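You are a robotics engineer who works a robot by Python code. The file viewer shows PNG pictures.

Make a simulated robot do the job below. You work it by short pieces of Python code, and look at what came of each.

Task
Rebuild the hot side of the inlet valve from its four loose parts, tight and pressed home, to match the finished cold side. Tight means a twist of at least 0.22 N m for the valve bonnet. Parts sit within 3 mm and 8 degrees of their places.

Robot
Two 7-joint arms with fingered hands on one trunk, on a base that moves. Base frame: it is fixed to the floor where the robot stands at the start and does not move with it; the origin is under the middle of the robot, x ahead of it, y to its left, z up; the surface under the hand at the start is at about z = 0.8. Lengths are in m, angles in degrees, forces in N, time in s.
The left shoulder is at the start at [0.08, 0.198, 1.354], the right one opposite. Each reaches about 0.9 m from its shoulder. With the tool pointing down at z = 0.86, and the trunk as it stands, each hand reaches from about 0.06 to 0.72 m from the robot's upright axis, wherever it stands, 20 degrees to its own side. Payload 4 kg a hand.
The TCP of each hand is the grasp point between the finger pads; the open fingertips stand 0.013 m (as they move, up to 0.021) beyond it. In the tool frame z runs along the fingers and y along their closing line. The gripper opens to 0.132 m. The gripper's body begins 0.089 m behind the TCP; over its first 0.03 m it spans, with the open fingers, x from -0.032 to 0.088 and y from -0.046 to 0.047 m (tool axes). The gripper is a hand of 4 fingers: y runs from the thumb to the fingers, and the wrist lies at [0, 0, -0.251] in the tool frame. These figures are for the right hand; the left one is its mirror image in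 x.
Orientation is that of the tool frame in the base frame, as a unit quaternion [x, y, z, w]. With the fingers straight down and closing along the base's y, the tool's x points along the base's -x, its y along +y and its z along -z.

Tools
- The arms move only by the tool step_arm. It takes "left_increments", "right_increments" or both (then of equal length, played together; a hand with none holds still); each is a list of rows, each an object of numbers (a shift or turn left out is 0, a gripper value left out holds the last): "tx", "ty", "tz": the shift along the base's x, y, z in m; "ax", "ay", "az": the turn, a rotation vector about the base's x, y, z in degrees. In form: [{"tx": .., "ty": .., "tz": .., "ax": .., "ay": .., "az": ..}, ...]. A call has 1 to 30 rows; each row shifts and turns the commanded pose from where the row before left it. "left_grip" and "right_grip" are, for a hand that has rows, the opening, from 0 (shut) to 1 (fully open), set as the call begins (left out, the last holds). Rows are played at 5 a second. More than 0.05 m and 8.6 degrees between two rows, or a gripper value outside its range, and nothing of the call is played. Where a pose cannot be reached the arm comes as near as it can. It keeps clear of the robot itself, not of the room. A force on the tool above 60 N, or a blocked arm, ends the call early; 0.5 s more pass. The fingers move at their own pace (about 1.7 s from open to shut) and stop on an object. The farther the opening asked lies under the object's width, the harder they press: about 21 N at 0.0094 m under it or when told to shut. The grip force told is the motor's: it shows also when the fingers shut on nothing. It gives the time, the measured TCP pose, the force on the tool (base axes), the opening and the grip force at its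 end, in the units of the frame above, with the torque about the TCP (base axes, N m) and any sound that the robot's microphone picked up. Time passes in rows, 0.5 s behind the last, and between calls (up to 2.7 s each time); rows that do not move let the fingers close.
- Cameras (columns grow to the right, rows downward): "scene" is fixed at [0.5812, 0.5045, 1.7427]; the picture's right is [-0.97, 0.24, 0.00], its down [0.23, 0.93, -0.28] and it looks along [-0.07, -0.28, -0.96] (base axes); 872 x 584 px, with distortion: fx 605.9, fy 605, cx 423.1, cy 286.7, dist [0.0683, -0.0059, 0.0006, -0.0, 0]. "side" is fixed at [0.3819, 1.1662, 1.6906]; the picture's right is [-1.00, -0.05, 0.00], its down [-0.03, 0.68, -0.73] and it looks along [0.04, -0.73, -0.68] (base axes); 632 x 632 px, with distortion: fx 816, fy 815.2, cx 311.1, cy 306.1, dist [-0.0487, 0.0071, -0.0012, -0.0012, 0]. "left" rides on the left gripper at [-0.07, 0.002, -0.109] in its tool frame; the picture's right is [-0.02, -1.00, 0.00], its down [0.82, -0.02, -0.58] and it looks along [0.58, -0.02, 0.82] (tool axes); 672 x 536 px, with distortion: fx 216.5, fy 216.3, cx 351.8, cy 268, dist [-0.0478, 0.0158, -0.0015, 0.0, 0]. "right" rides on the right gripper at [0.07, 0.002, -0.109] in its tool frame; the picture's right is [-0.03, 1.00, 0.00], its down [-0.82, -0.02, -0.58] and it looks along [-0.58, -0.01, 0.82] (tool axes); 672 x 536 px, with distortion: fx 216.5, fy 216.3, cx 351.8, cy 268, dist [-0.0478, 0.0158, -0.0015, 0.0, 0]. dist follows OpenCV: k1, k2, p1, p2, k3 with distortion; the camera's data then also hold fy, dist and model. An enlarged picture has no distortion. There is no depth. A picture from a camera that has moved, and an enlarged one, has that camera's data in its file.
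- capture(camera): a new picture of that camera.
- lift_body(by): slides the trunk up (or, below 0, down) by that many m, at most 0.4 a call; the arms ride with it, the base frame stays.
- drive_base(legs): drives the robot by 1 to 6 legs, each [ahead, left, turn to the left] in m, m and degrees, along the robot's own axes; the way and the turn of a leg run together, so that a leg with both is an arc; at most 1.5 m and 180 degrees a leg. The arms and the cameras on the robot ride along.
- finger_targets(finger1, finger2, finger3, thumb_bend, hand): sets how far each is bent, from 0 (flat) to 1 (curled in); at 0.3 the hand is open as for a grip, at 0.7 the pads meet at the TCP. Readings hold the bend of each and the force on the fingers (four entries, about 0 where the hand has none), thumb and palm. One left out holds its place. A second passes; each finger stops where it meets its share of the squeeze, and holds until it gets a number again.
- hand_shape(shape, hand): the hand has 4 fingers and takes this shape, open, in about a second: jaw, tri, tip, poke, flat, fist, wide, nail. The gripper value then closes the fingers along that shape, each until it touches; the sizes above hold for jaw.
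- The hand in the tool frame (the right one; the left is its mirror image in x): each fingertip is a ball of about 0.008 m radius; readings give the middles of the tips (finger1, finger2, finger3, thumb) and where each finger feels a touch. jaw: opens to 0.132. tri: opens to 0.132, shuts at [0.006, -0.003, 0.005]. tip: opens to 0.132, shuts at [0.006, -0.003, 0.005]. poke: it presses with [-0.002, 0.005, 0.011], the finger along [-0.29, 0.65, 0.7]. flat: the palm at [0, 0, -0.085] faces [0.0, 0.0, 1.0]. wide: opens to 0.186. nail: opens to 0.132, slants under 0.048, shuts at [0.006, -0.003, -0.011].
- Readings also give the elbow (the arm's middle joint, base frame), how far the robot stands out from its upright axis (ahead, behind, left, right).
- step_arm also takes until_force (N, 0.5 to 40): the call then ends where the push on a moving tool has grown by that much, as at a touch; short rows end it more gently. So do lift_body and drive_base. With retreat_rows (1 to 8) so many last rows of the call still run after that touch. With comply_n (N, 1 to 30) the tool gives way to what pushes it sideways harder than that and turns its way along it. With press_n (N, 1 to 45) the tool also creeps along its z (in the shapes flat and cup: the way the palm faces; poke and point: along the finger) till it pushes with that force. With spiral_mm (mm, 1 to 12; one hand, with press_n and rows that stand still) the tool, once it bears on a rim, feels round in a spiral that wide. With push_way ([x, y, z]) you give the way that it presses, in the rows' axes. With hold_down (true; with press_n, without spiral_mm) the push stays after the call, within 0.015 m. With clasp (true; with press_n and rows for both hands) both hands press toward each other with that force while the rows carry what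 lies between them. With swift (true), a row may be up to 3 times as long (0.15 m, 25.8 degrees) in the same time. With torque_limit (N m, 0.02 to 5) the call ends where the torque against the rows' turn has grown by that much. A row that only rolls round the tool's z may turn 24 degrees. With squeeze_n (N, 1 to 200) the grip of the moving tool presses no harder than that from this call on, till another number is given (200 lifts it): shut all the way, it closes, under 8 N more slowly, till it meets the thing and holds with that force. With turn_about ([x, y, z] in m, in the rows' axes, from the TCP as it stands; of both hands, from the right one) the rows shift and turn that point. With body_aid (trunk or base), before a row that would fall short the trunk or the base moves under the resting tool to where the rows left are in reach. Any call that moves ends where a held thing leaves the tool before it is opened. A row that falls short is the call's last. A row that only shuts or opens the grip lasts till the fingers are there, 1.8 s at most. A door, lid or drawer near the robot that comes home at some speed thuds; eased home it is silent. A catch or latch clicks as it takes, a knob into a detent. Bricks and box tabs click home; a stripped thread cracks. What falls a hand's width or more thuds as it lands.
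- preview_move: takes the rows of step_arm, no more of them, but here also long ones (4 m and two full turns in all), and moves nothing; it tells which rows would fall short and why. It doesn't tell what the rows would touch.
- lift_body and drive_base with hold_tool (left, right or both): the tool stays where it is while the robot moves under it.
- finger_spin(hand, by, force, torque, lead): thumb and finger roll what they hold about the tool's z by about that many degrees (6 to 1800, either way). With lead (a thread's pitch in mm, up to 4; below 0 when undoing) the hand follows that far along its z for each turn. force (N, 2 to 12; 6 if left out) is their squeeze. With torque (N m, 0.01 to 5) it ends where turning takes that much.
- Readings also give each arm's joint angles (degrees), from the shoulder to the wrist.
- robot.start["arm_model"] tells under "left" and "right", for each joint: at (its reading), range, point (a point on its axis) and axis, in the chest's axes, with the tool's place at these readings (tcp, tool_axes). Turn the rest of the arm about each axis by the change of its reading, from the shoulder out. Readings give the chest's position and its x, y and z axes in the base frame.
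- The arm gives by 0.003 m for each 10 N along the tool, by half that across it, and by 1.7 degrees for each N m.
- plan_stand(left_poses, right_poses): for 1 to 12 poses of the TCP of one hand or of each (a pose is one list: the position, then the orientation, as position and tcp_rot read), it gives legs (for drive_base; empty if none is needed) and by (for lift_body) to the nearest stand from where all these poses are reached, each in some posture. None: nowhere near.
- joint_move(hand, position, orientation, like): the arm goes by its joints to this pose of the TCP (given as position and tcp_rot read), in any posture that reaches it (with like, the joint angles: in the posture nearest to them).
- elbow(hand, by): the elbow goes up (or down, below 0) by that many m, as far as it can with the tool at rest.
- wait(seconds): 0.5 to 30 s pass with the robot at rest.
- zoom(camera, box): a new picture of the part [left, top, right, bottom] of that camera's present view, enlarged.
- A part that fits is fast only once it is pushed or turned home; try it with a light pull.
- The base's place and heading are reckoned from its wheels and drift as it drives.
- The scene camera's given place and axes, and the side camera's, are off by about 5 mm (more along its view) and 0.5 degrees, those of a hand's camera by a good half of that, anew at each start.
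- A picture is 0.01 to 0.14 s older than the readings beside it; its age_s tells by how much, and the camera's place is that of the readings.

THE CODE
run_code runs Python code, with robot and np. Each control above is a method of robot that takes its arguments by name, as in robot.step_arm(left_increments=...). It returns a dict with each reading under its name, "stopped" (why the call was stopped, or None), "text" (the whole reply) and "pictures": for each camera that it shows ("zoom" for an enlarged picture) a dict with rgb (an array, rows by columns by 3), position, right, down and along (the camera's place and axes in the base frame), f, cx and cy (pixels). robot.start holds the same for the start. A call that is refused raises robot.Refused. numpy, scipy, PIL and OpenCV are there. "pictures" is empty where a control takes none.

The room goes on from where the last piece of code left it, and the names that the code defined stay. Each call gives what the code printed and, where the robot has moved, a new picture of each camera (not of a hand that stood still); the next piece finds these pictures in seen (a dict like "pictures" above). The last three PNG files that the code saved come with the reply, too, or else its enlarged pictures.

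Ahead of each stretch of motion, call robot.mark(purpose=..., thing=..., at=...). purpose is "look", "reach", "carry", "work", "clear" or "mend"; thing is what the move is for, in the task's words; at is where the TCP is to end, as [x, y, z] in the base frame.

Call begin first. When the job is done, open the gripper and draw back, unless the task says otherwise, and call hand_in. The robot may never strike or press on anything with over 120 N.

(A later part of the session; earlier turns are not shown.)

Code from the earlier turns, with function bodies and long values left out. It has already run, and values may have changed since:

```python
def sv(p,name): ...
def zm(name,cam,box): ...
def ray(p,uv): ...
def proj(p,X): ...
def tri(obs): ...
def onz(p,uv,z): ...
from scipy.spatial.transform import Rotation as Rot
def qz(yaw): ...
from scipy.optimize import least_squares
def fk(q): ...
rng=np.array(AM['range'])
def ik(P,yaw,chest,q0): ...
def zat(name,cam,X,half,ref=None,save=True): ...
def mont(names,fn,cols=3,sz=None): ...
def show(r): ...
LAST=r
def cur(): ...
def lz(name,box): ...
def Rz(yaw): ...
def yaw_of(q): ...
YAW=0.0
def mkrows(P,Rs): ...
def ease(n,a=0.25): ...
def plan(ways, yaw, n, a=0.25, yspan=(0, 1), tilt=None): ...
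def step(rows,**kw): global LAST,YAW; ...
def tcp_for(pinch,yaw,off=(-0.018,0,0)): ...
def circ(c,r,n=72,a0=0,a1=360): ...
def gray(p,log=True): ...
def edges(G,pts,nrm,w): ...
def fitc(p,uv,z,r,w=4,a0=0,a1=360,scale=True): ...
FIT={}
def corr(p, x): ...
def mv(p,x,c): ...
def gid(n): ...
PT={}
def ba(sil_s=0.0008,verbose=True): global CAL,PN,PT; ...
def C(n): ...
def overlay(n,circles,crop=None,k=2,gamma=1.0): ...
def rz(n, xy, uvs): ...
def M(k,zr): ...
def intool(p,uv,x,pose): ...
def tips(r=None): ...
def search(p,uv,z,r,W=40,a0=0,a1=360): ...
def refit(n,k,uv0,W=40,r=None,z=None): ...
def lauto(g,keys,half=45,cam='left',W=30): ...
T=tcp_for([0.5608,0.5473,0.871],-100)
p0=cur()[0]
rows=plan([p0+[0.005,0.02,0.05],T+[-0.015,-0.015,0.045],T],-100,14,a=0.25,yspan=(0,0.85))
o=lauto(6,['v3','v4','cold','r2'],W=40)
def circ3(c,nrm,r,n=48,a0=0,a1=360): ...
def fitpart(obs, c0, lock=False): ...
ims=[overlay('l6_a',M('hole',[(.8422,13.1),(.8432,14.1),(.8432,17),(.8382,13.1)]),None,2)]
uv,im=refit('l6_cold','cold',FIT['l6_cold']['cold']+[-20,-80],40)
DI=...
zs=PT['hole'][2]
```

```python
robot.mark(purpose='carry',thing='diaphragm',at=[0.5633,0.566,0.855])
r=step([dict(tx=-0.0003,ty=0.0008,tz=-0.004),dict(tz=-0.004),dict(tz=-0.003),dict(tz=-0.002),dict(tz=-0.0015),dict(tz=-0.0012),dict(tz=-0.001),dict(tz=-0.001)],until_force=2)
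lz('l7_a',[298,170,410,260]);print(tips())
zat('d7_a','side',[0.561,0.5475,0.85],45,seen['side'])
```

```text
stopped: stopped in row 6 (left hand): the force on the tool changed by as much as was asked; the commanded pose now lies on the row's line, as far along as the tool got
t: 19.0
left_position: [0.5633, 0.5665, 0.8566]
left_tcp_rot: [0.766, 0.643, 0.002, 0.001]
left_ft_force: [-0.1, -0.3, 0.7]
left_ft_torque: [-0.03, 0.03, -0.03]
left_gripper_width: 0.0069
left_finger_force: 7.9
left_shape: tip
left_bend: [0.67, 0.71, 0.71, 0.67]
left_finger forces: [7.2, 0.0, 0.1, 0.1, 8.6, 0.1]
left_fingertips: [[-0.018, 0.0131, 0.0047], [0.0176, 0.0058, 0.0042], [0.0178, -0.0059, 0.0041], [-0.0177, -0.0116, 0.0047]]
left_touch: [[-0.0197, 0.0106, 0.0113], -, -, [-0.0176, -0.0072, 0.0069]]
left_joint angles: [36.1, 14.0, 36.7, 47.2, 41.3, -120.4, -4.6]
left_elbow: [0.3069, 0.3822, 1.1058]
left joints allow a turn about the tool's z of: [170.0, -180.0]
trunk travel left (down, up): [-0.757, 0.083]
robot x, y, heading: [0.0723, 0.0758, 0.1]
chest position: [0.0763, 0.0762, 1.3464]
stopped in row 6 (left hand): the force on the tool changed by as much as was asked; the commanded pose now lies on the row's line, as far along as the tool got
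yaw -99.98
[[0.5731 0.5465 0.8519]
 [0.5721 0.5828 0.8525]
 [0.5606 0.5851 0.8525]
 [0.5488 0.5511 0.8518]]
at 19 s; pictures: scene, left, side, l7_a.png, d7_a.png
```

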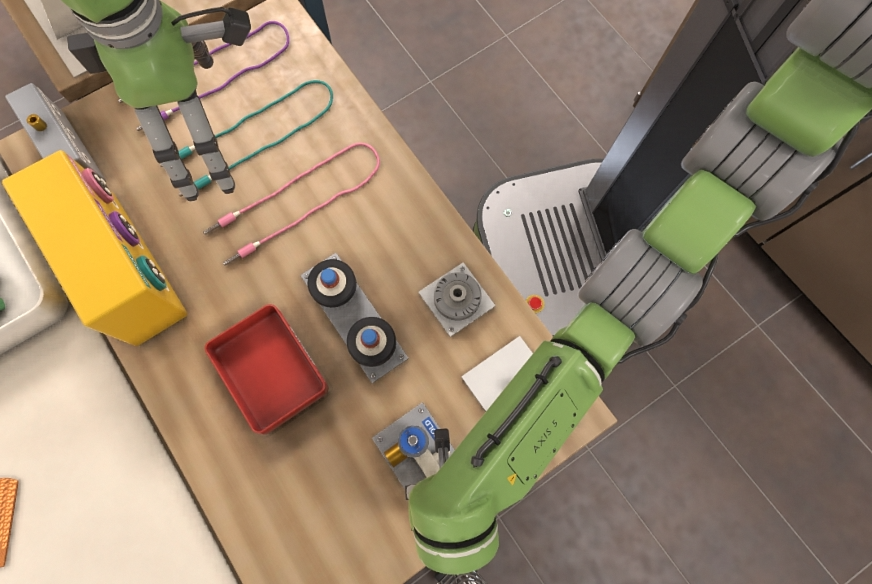

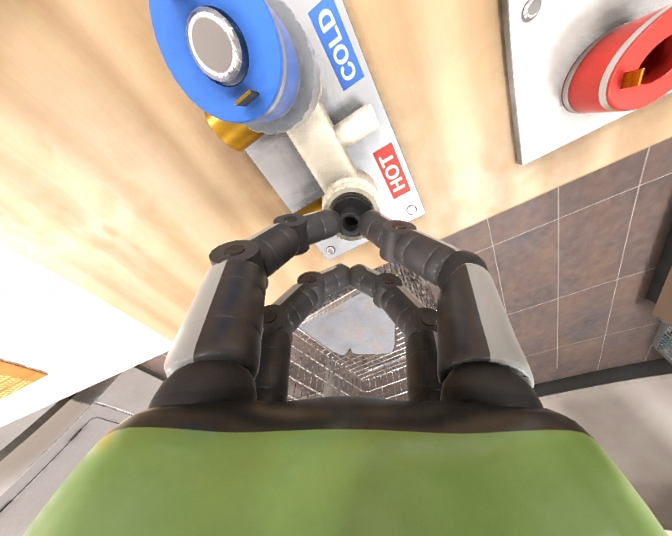

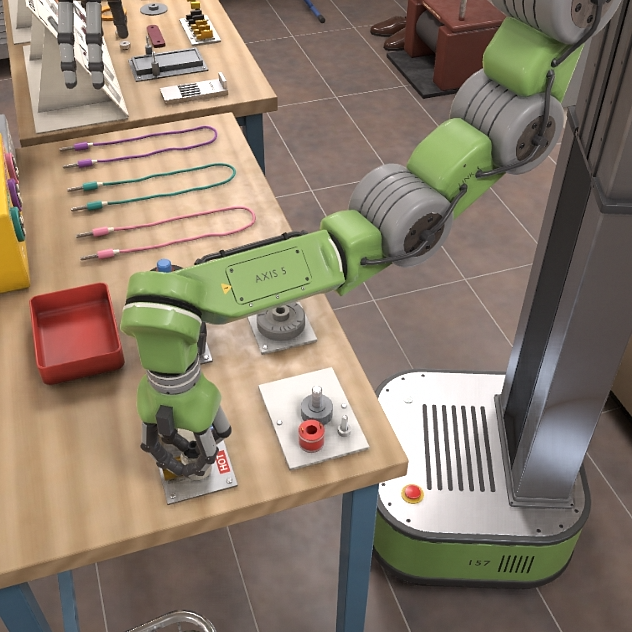

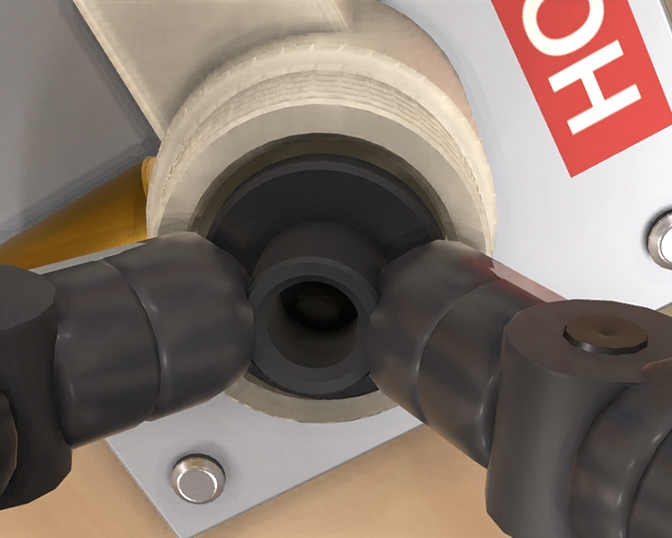

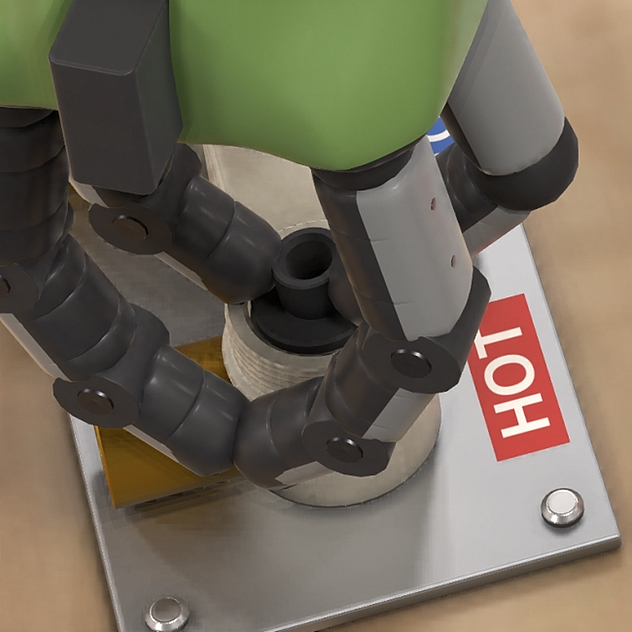

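```python
robot.mark(purpose='clear',thing='diaphragm',at=[0.5633,0.5665,0.885])
r=step([{},dict(tz=0.002),dict(tz=0.007),dict(tz=0.011),dict(tz=0.008)],left_grip=0.17)
lz('l8_a',[298,150,410,240]);print(tips())
zat('d8_a','side',[0.561,0.5475,0.85],45,seen['side'])
```

```text
stopped: None
t: 21.7
left_position: [0.5634, 0.5664, 0.8858]
left_tcp_rot: [0.766, 0.643, 0.003, 0.001]
left_ft_force: [0.2, 0.0, -0.1]
left_ft_torque: [0.0, -0.01, 0.01]
left_gripper_width: 0.0222
left_finger_force: 0.0
left_shape: tip
left_bend: [0.63, 0.63, 0.63, 0.64]
left_finger forces: [0.0, 0.1, 0.1, 0.0, 0.1, 0.1]
left_fingertips: [[-0.018, 0.0185, 0.0051], [0.018, 0.0185, 0.0052], [0.0181, -0.0194, 0.006], [-0.018, -0.0184, 0.0051]]
left_joint angles: [36.1, 12.7, 41.4, 47.4, 44.6, -126.0, -1.3]
left_elbow: [0.3088, 0.3892, 1.1144]
left joints allow a turn about the tool's z of: [170.0, -180.0]
trunk travel left (down, up): [-0.757, 0.083]
robot x, y, heading: [0.0723, 0.0758, 0.1]
chest position: [0.0763, 0.0764, 1.3464]
yaw -99.98
[[0.5785 0.5455 0.8807]
 [0.5848 0.5809 0.8808]
 [0.5475 0.5876 0.8798]
 [0.5422 0.5519 0.8805]]
at 22 s; pictures: scene, left, side, l8_a.png, d8_a.png
```

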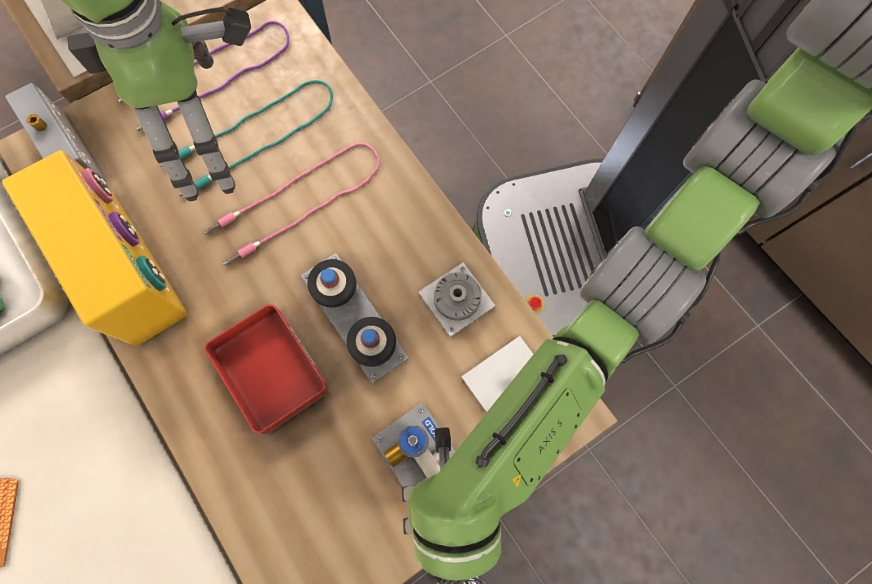

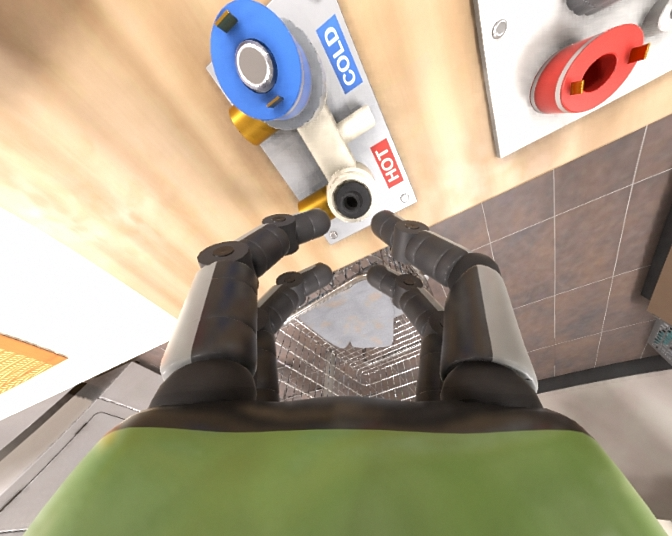

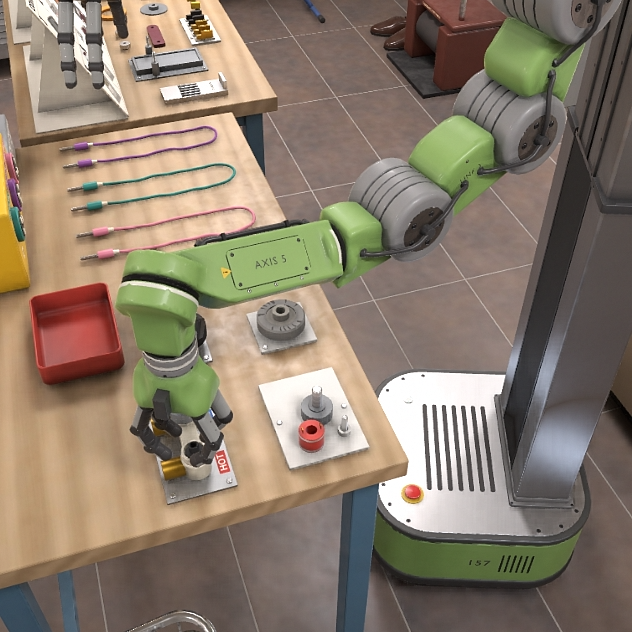

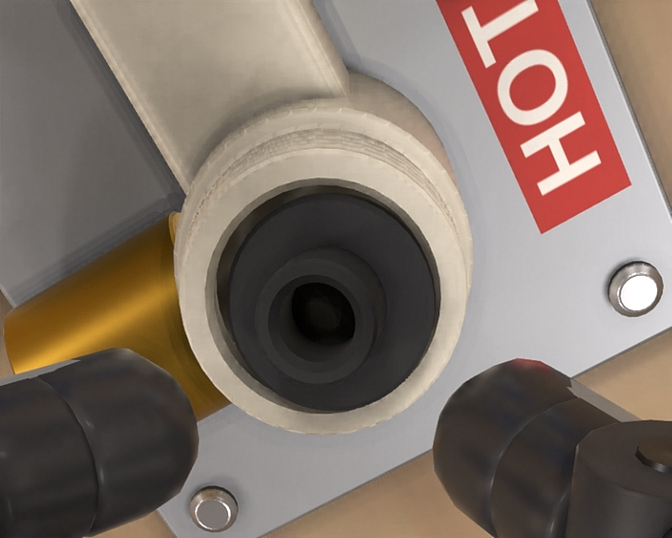

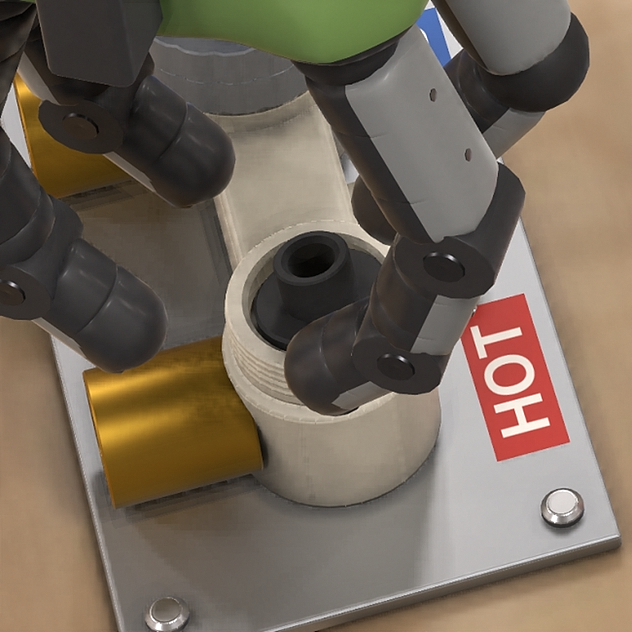

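```python
o=lauto(8,['v3','v4'],W=25)
ba(verbose=False)
def big(n,crop,k=3,gamma=0.55): return overlay(n,[],crop,k,gamma)
mont([big('l8_a',(185,160,485,440)),big('d8_a',(210,200,410,380),4)],'m1.png',2)
```

```text
l8_v3 shift px [0.4 6.4] r 2.64 e 0.24 at [0.5162 0.5648 0.8069]
l8_v4 shift px [0.8 5.5] r 2.82 e 0.67 at [0.5855 0.5913 0.8068]
cost 41.70592557838192
s [3.0637 3.6344 6.5609] [-0.4967 -0.1436 -0.2599] sd [2.5 2.6 1.9]
d [-1.4704 -1.6958  0.5182] [-0.4348  0.1162  0.014 ] sd [2.5 2.5 2.4]
l [0.0906 1.6484 1.167 ] [-0.0159  0.0587  0.0409] sd [0.4 0.3 0.7]
0 [ 1.2657 -0.7016 -0.4459] [-0.0273 -0.0199 -0.1562]
1 [ 0.1619 -0.3096  0.2603] [ 0.0289 -0.1405  0.0708]
2 [0.2437 0.1394 0.0052] [0.0859 0.0736 0.003 ]
3 [-0.7397 -0.0434  1.1562] [-0.0267 -0.1323 -0.0007]
6 [ 0.0881  0.6781 -0.9184] [ 0.0627 -0.0302 -0.116 ]
8 [-0.0053 -0.3043 -0.1224] [-0.0602 -0.0024  0.0138]
bon [0.4007 0.4206 0.8594] [0.3 0.3 0.9]
bon2 [0.4084 0.4495 0.8596] [0.3 0.3 0.9]
coil [0.4133 0.4992 0.8337] [0.3 0.3 0.9]
cold [0.587  0.4774 0.8885] [0.4 0.4 0.9]
dia [0.4576 0.42   0.818 ] [0.3 0.3 0.9]
e1 [0.4907 0.326  0.8081] [0.5 0.5 1. ]
hole [0.5604 0.5468 0.8393] [0.3 0.4 0.9]
plu [0.3698 0.479  0.8384] [0.4 0.3 0.9]
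r1 [0.3709 0.4345 0.8089] [0.4 0.3 0.9]
r2 [0.4588 0.4681 0.809 ] [0.3 0.3 0.9]
v1 [0.5657 0.4353 0.8067] [0.4 0.4 0.9]
v2 [0.6349 0.4619 0.8067] [0.5 0.5 0.9]
v3 [0.5162 0.5643 0.8067] [0.3 0.4 0.9]
v4 [0.5855 0.5909 0.8067] [0.4 0.6 0.9]
at 22 s; pictures: m1.png
```

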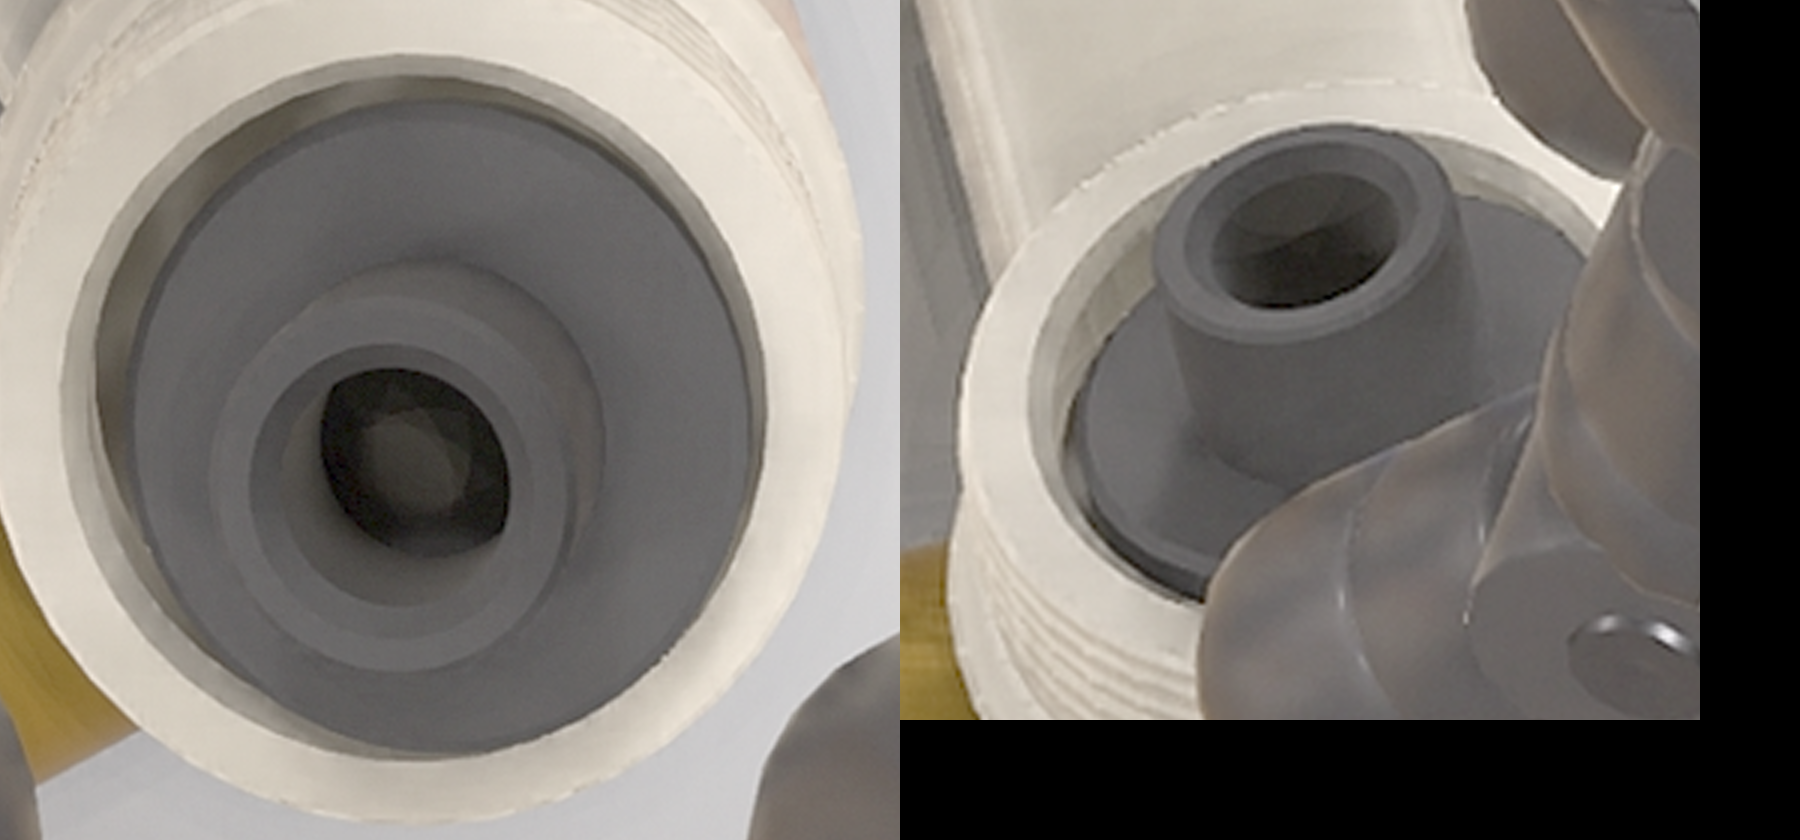

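```python
def cv(pts,x0,y0,k,ox=0,oy=0): return [((u-ox+.5)/k-.5+x0,(v-oy+.5)/k-.5+y0) for u,v in pts]
A=lambda pts:cv(pts,185,160,3);B=lambda pts:cv(pts,210,200,4,900)
x=fitpart([('l8_a',2.5,12.3,A([(755,430),(700,620),(560,725),(440,752),(300,715),(180,595)])),
('l8_a',0,12.3,A([(430,100),(280,150),(165,290),(128,420)])),
('l8_a',12.8,5.3,A([(400,343),(248,490),(545,490),(398,637),(293,386),(503,595)])),
('l8_a',12.8,6.6,A([(395,296),(212,490),(398,670)])),
('d8_a',12.8,5.3,B([(1186,250),(1418,205),(1310,150),(1290,318)])),
('d8_a',2.5,12.3,B([(1075,420),(1100,345),(1150,297),(1520,212),(1575,250)]))],[0.5604,0.5468,0.8415])
print(PT['hole'])
```

```text
base [0.5596 0.5479 0.8417] lean x,y deg [ 6.9 -8.1] res [ 0.3  0.4  0.   0.2  0.2  0.  -0.  -0.1 -0.   0.6  0.1  0.4  0.2 -0.   0.1  0.1  0.5  0.4 -0.1 -0.1  0.2 -0.3  0.4  0.1  0.2 -0.2  0.4  0.3]
[0.5604 0.5468 0.8393]
at 22 s; pictures: none, as the robot has not moved
```

```python
pin=np.array([0.5604,0.5471,0])+0.0015*np.array([np.cos(np.radians(-35)),np.sin(np.radians(-35)),0])
T=tcp_for(pin+[0,0,0.8635],-125)
robot.mark(purpose='mend',thing='diaphragm',at=list(T-[0,0,0.006]))
rows=plan([T],-125,5,a=0.3)+[dict(tz=-0.0015)]*2+[dict(tz=-0.001)]*5
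r=step(rows,until_force=2.5)
lz('l9_a',[298,170,410,260]);print(tips())
zat('d9_a','side',[0.561,0.5475,0.85],45,seen['side'])
```

```text
stopped: None
t: 24.5
left_position: [0.5718, 0.5593, 0.8579]
left_tcp_rot: [0.887, 0.462, -0.002, 0.0]
left_ft_force: [0.0, 0.7, 1.0]
left_ft_torque: [0.01, 0.02, 0.02]
left_gripper_width: 0.0222
left_finger_force: 0.0
left_shape: tip
left_bend: [0.63, 0.63, 0.63, 0.64]
left_finger forces: [0.1, 0.0, 0.1, 0.0, 1.3, 0.0]
left_fingertips: [[-0.018, 0.0185, 0.0051], [0.018, 0.0185, 0.0052], [0.0181, -0.0194, 0.006], [-0.018, -0.0184, 0.0051]]
left_touch: [-, -, -, [-0.0182, -0.0183, 0.0129]]
left_joint angles: [34.9, 16.2, 33.8, 47.8, 41.4, -120.9, -28.1]
left_elbow: [0.3157, 0.3862, 1.1037]
left joints allow a turn about the tool's z of: [140.0, -210.0]
trunk travel left (down, up): [-0.757, 0.083]
robot x, y, heading: [0.0723, 0.0758, 0.1]
chest position: [0.0763, 0.0764, 1.3464]
yaw -124.97
[[0.5766 0.5339 0.8528]
 [0.5973 0.5634 0.8526]
 [0.5663 0.5852 0.8519]
 [0.5464 0.5551 0.8529]]
at 24 s; pictures: scene, left, side, l9_a.png, d9_a.png
```

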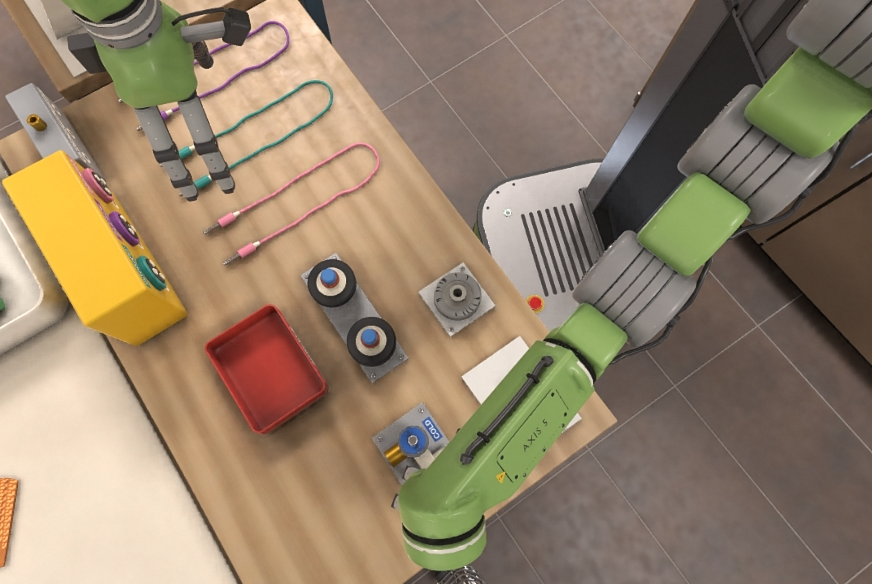

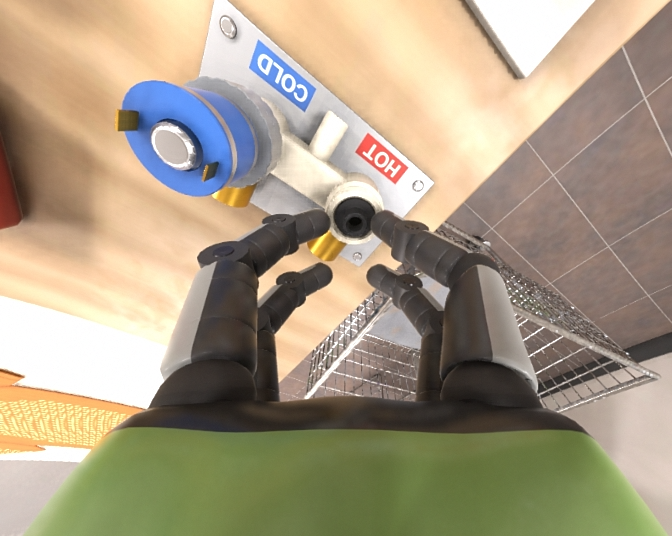

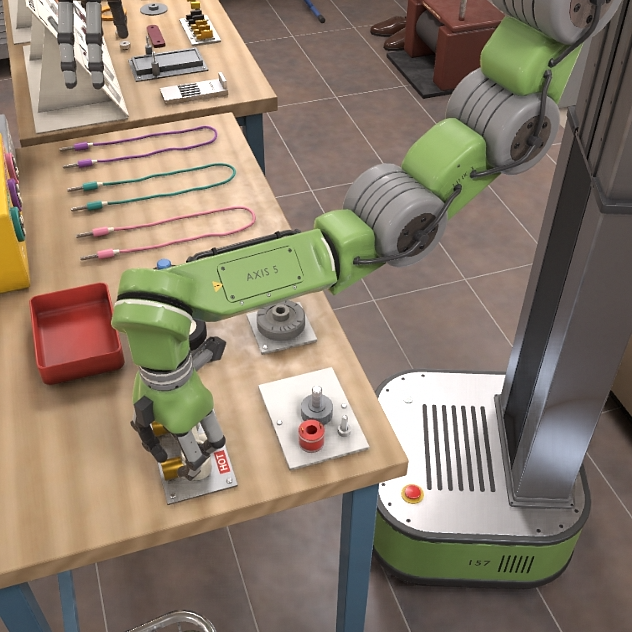

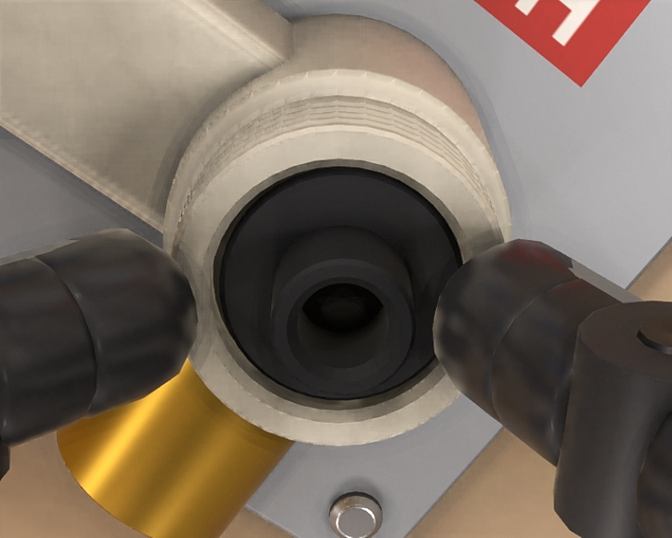

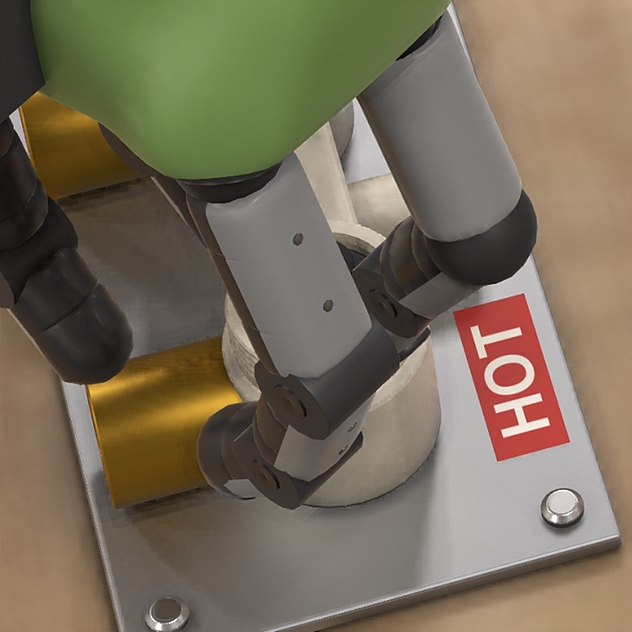

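```python
zat('d9_b','side',PT['plu'],45,seen['side'],False)
print(refit('d9_b','plu',proj(C('d9_b'),PT['plu'])[0],10)[0],PT['plu'])
p0=cur()[0]
T=tcp_for([0.3698,0.4790,0.8375],-15)
rows=plan([p0+[0,0,0.05],T+[0.02,0.01,0.075],T+[0,0,0.04],T],-15,22,a=0.2,yspan=(0.06,0.83))
print(max(abs(x['az']) for x in rows),T)
robot.mark(purpose='reach',thing='plunger',at=list(T))
r=step(rows)
lz('l10_a',[298,170,410,260]);print(tips())
zat('d10_a','side',PT['plu'],45,seen['side'])
zat('s10_a','scene',PT['hole'],30,seen['scene'],False);zat('d10_b','side',PT['hole'],35,seen['side'],False)
mont([big('s10_a',(290,140,590,440),2),big('d10_b',(170,160,470,460),2)],'m1.png',2)
```

```text
d9_b shift px [0.  0.1] r 2.39 e 0.25 at [0.3698 0.479  0.8384]
[312.9292 278.9713] [0.3698 0.479  0.8384]
7.746821393405022 [0.3524 0.4837 0.8375]
stopped: stopped in row 16 (left hand): the arm was blocked (arm near the robot's body); the commanded pose is now the measured one
t: 28.4
left_position: [0.4015, 0.5065, 0.9071]
left_tcp_rot: [0.32, 0.948, 0.0, -0.001]
left_ft_force: [0.2, -0.1, -0.6]
left_ft_torque: [0.02, 0.02, -0.02]
left_gripper_width: 0.022
left_finger_force: 0.0
left_shape: tip
left_bend: [0.63, 0.63, 0.63, 0.63]
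left_finger forces: [0.0, 0.0, 0.0, 0.0, 0.1, 0.0]
left_fingertips: [[-0.018, 0.0185, 0.0051], [0.018, 0.0185, 0.0052], [0.0181, -0.0194, 0.006], [-0.018, -0.0184, 0.0051]]
left_joint angles: [43.6, -36.1, 76.8, 68.6, 54.1, -140.4, 63.6]
left_elbow: [0.1799, 0.2986, 1.0934]
left joints allow a turn about the tool's z of: [250.0, -40.0]
trunk travel left (down, up): [-0.741, 0.099]
robot x, y, heading: [0.0723, 0.0758, 0.1]
chest position: [0.0762, 0.0751, 1.3319]
stops so far: 1
stopped in row 16 (left hand): the arm was blocked (arm near the robot's body); the commanded pose is now the measured one
yaw -37.3
[[0.427  0.5103 0.902 ]
 [0.3984 0.5321 0.9019]
 [0.3753 0.502  0.9011]
 [0.4047 0.481  0.902 ]]
at 28 s; pictures: scene, left, side, l10_a.png, d10_a.png, m1.png
```

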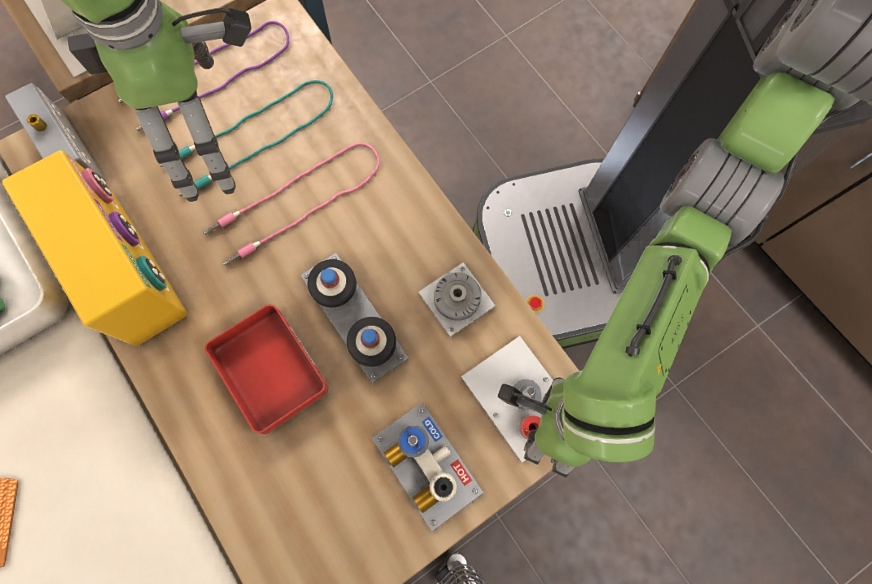

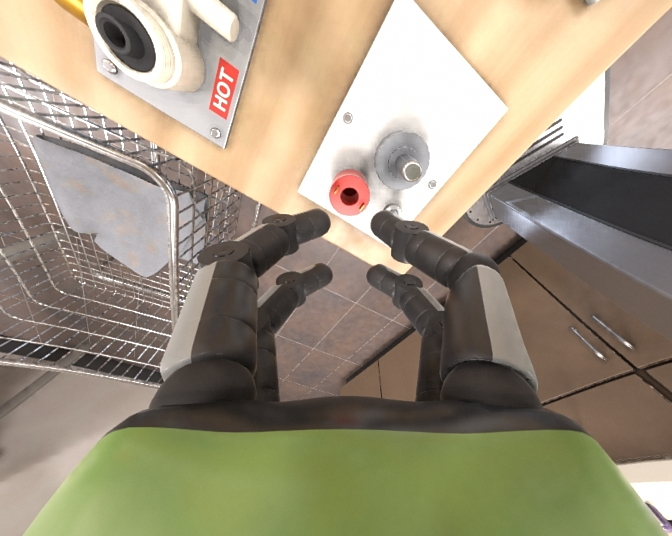

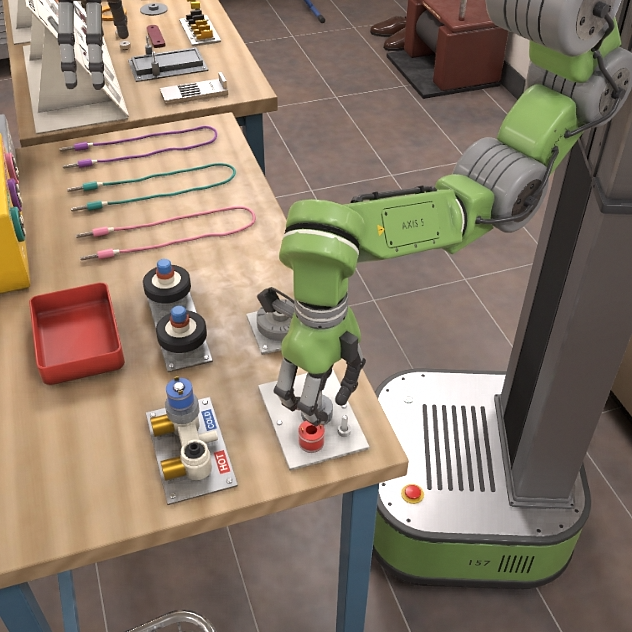

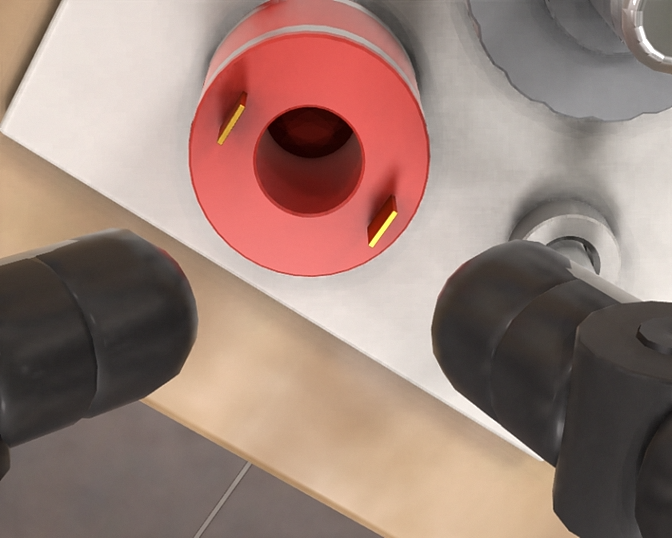

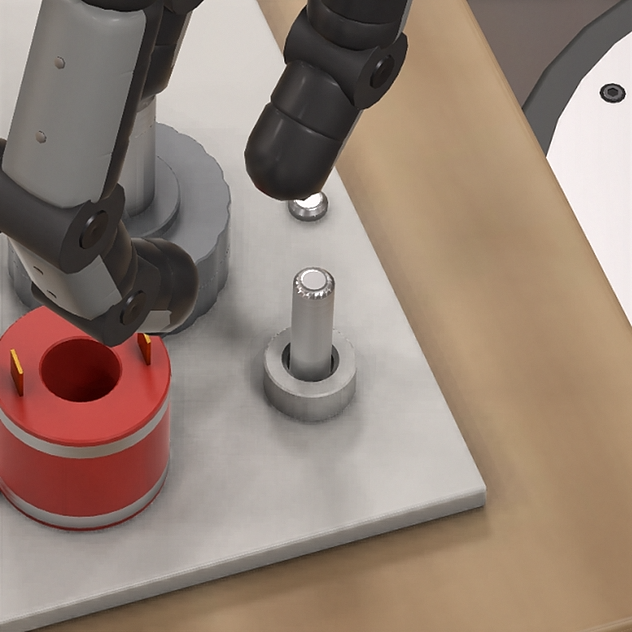

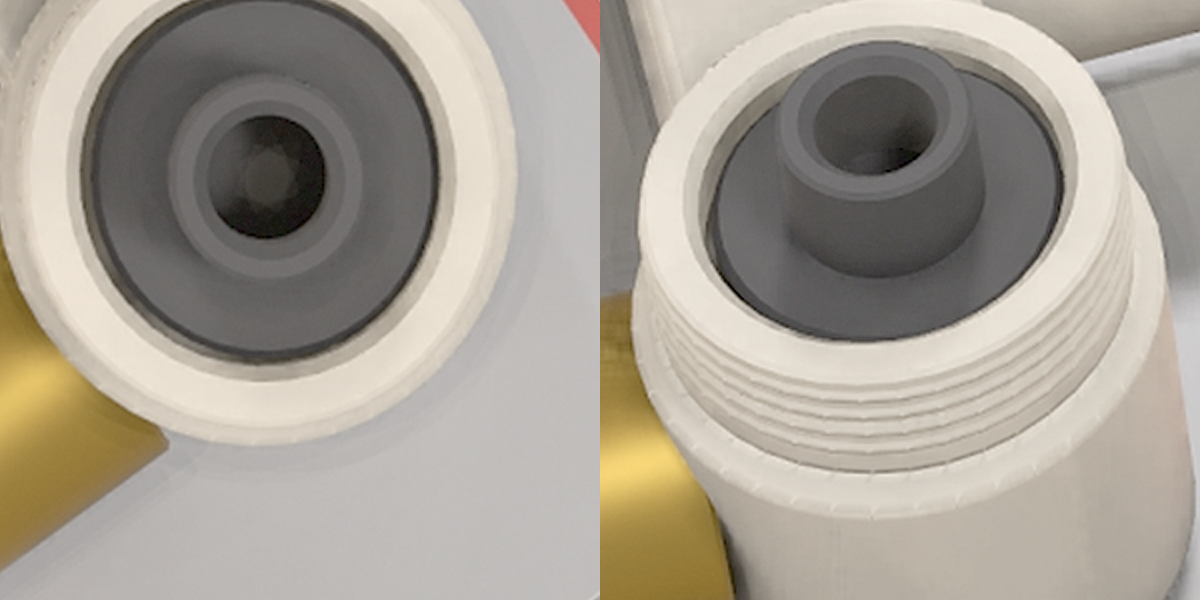

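```python
T=tcp_for([0.3698,0.4790,0.8375],-15)
rows=plan([T+[0,0,0.05],T],-15,10,a=0.25,yspan=(0,0.7))
print(robot.preview_move(left_increments=rows)['text'])
qn=np.array(LAST['left_joint angles']);ch=np.array(LAST['chest position'])
def ik2(P,yaw,j2,chest=ch):
    Rt=Rz(yaw).as_matrix()
    def f(q):
        p,R,_=fk(q);return np.r_[(p+chest-P)*1000,Rot.from_matrix(R@Rt.T).as_rotvec()*200,(q[1]-j2)*0.3]
    s=least_squares(f,qn,bounds=(rng[:,0],rng[:,1]));pts=fk(s.x)[2]
    return s.x.round(0),round(np.linalg.norm(s.fun[:6]),2),pts[2].round(3),(pts[3]+chest).round(3)
for j2 in(-45,-36,-28,-20,-10,0):
    print(j2,'here',ik2(cur()[0],YAW,j2),'\n    there',ik2(T,-15,j2))
```

```text
every row is in reach
left fingertips at the last pose, as now bent (base frame): [[0.375, 0.496, 0.832], [0.34, 0.505, 0.832], [0.33, 0.468, 0.832], [0.365, 0.459, 0.832]]
-45 here (array([  43.,  -44.,   95.,   50.,   45., -126.,   54.]), np.float64(0.03), array([-0.008,  0.116, -0.12 ]), array([0.179, 0.296, 1.134])) 
    there (array([  47.,  -45.,   70.,   74.,   43., -123.,   71.]), np.float64(0.0), array([-0.004,  0.109, -0.118]), array([0.143, 0.26 , 1.076]))
-36 here (array([  43.,  -36.,   78.,   66.,   53., -139.,   62.]), np.float64(0.0), array([ 0.005,  0.128, -0.136]), array([0.183, 0.299, 1.097])) 
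    there (array([  47.,  -36.,   54.,   87.,   48., -132.,   76.]), np.float64(0.0), array([ 0.009,  0.124, -0.136]), array([0.144, 0.262, 1.047]))
-28 here (array([  43.,  -28.,   64.,   78.,   62., -151.,   71.]), np.float64(0.0), array([ 0.02 ,  0.142, -0.148]), array([0.188, 0.304, 1.069])) 
    there (array([  47.,  -28.,   40.,   97.,   53., -139.,   81.]), np.float64(0.0), array([ 0.023,  0.139, -0.148]), array([0.147, 0.264, 1.027]))
-20 here (array([  43.,  -20.,   50.,   88.,   74., -164.,   84.]), np.float64(0.01), array([ 0.035,  0.156, -0.157]), array([0.194, 0.31 , 1.047])) 
    there (array([  47.,  -20.,   25.,  106.,   58., -145.,   86.]), np.float64(0.0), array([ 0.038,  0.154, -0.157]), array([0.149, 0.267, 1.011]))
-10 here (array([  43.,  -20.,   49.,   89.,   74., -164.,   84.]), np.float64(0.42), array([ 0.035,  0.156, -0.157]), array([0.194, 0.31 , 1.046])) 
    there (array([  47.,  -10.,    7.,  117.,   63., -151.,   91.]), np.float64(0.0), array([ 0.057,  0.175, -0.165]), array([0.152, 0.27 , 0.997]))
0 here (array([  43.,  -20.,   49.,   89.,   74., -164.,   84.]), np.float64(0.82), array([ 0.035,  0.157, -0.157]), array([0.194, 0.31 , 1.045])) 
    there (array([  47.,   -0.,  -12.,  127.,   65., -154.,   93.]), np.float64(0.0), array([ 0.077,  0.196, -0.167]), array([0.153, 0.271, 0.993]))
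at 28 s; pictures: scene, side
```

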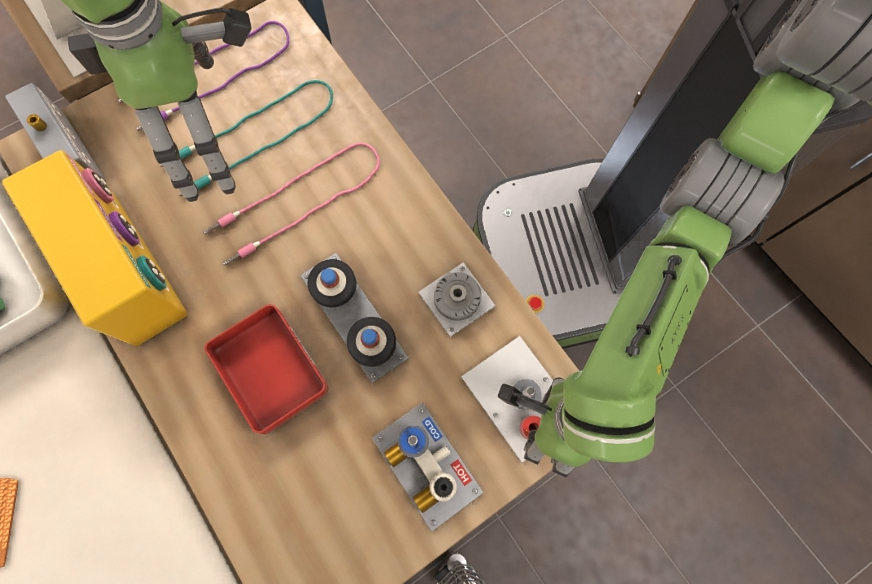

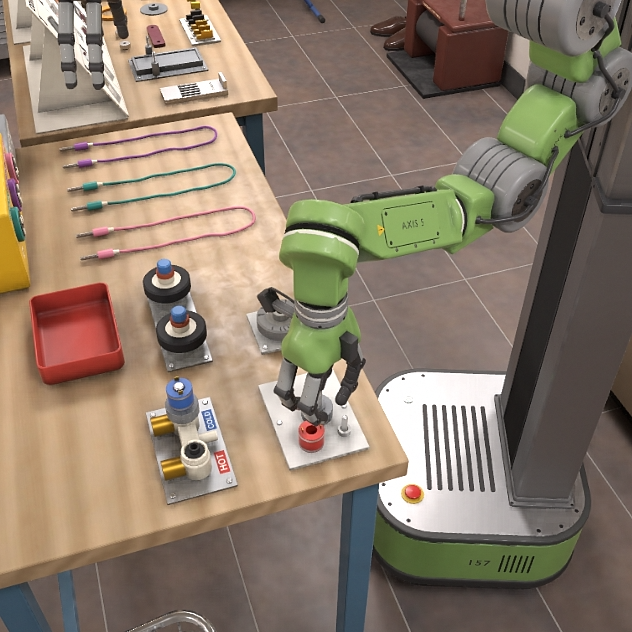

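```python
robot.mark(purpose='mend',thing='plunger',at=list(cur()[0]))
LAST=robot.elbow(hand='left',by=-0.035);show(LAST)
T=tcp_for([0.3698,0.4790,0.8375],-15)
rows=plan([T+[0,0,0.045],T],-15,10,a=0.25,yspan=(0,0.7))
robot.mark(purpose='reach',thing='plunger',at=list(T))
r=step(rows)
lz('l11_a',[298,170,410,260]);print(tips())
zat('d11_a','side',PT['plu'],45,seen['side'])
```

```text
stopped: None
t: 29.1
left_position: [0.4012, 0.5061, 0.9074]
left_tcp_rot: [0.32, 0.947, 0.001, -0.001]
left_ft_force: [0.1, 0.4, 0.5]
left_ft_torque: [0.01, 0.0, 0.0]
left_gripper_width: 0.022
left_finger_force: 0.0
left_shape: tip
left_bend: [0.63, 0.63, 0.63, 0.63]
left_finger forces: [0.1, 0.0, 0.0, 0.1, 0.1, 0.0]
left_fingertips: [[-0.018, 0.0185, 0.0051], [0.018, 0.0185, 0.0052], [0.0181, -0.0194, 0.006], [-0.018, -0.0184, 0.0051]]
left_joint angles: [43.6, -36.1, 76.8, 68.7, 54.1, -140.4, 63.5]
left_elbow: [0.1816, 0.2973, 1.0921]
trunk travel left (down, up): [-0.741, 0.099]
robot x, y, heading: [0.0724, 0.0758, 0.1]
chest position: [0.0758, 0.0748, 1.3319]
stops so far: 1
stopped: stopped in row 4 (left hand): the arm was blocked (arm near the robot's body); the commanded pose is now the measured one
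t: 30.5
left_position: [0.391, 0.5015, 0.9019]
left_tcp_rot: [0.291, 0.957, -0.001, -0.001]
left_ft_force: [0.1, -1.0, -0.3]
left_ft_torque: [-0.02, -0.02, 0.0]
left_gripper_width: 0.022
left_finger_force: 0.1
left_shape: tip
left_bend: [0.63, 0.63, 0.63, 0.63]
left_finger forces: [0.0, 0.0, 0.0, 0.1, 0.1, 0.0]
left_fingertips: [[-0.018, 0.0185, 0.0051], [0.018, 0.0185, 0.0052], [0.0181, -0.0194, 0.006], [-0.018, -0.0184, 0.0051]]
left_joint angles: [44.2, -38.5, 77.3, 69.7, 53.3, -139.2, 65.6]
left_elbow: [0.1739, 0.2907, 1.0914]
left joints allow a turn about the tool's z of: [250.0, -10.0]
trunk travel left (down, up): [-0.741, 0.099]
robot x, y, heading: [0.0723, 0.0758, 0.1]
chest position: [0.0759, 0.0749, 1.3319]
stops so far: 2
stopped in row 4 (left hand): the arm was blocked (arm near the robot's body); the commanded pose is now the measured one
yaw -33.83
[[0.4162 0.5068 0.8967]
 [0.3863 0.5269 0.8967]
 [0.3651 0.4955 0.896 ]
 [0.3957 0.4762 0.8968]]
at 30 s; pictures: scene, left, side, l11_a.png, d11_a.png
```

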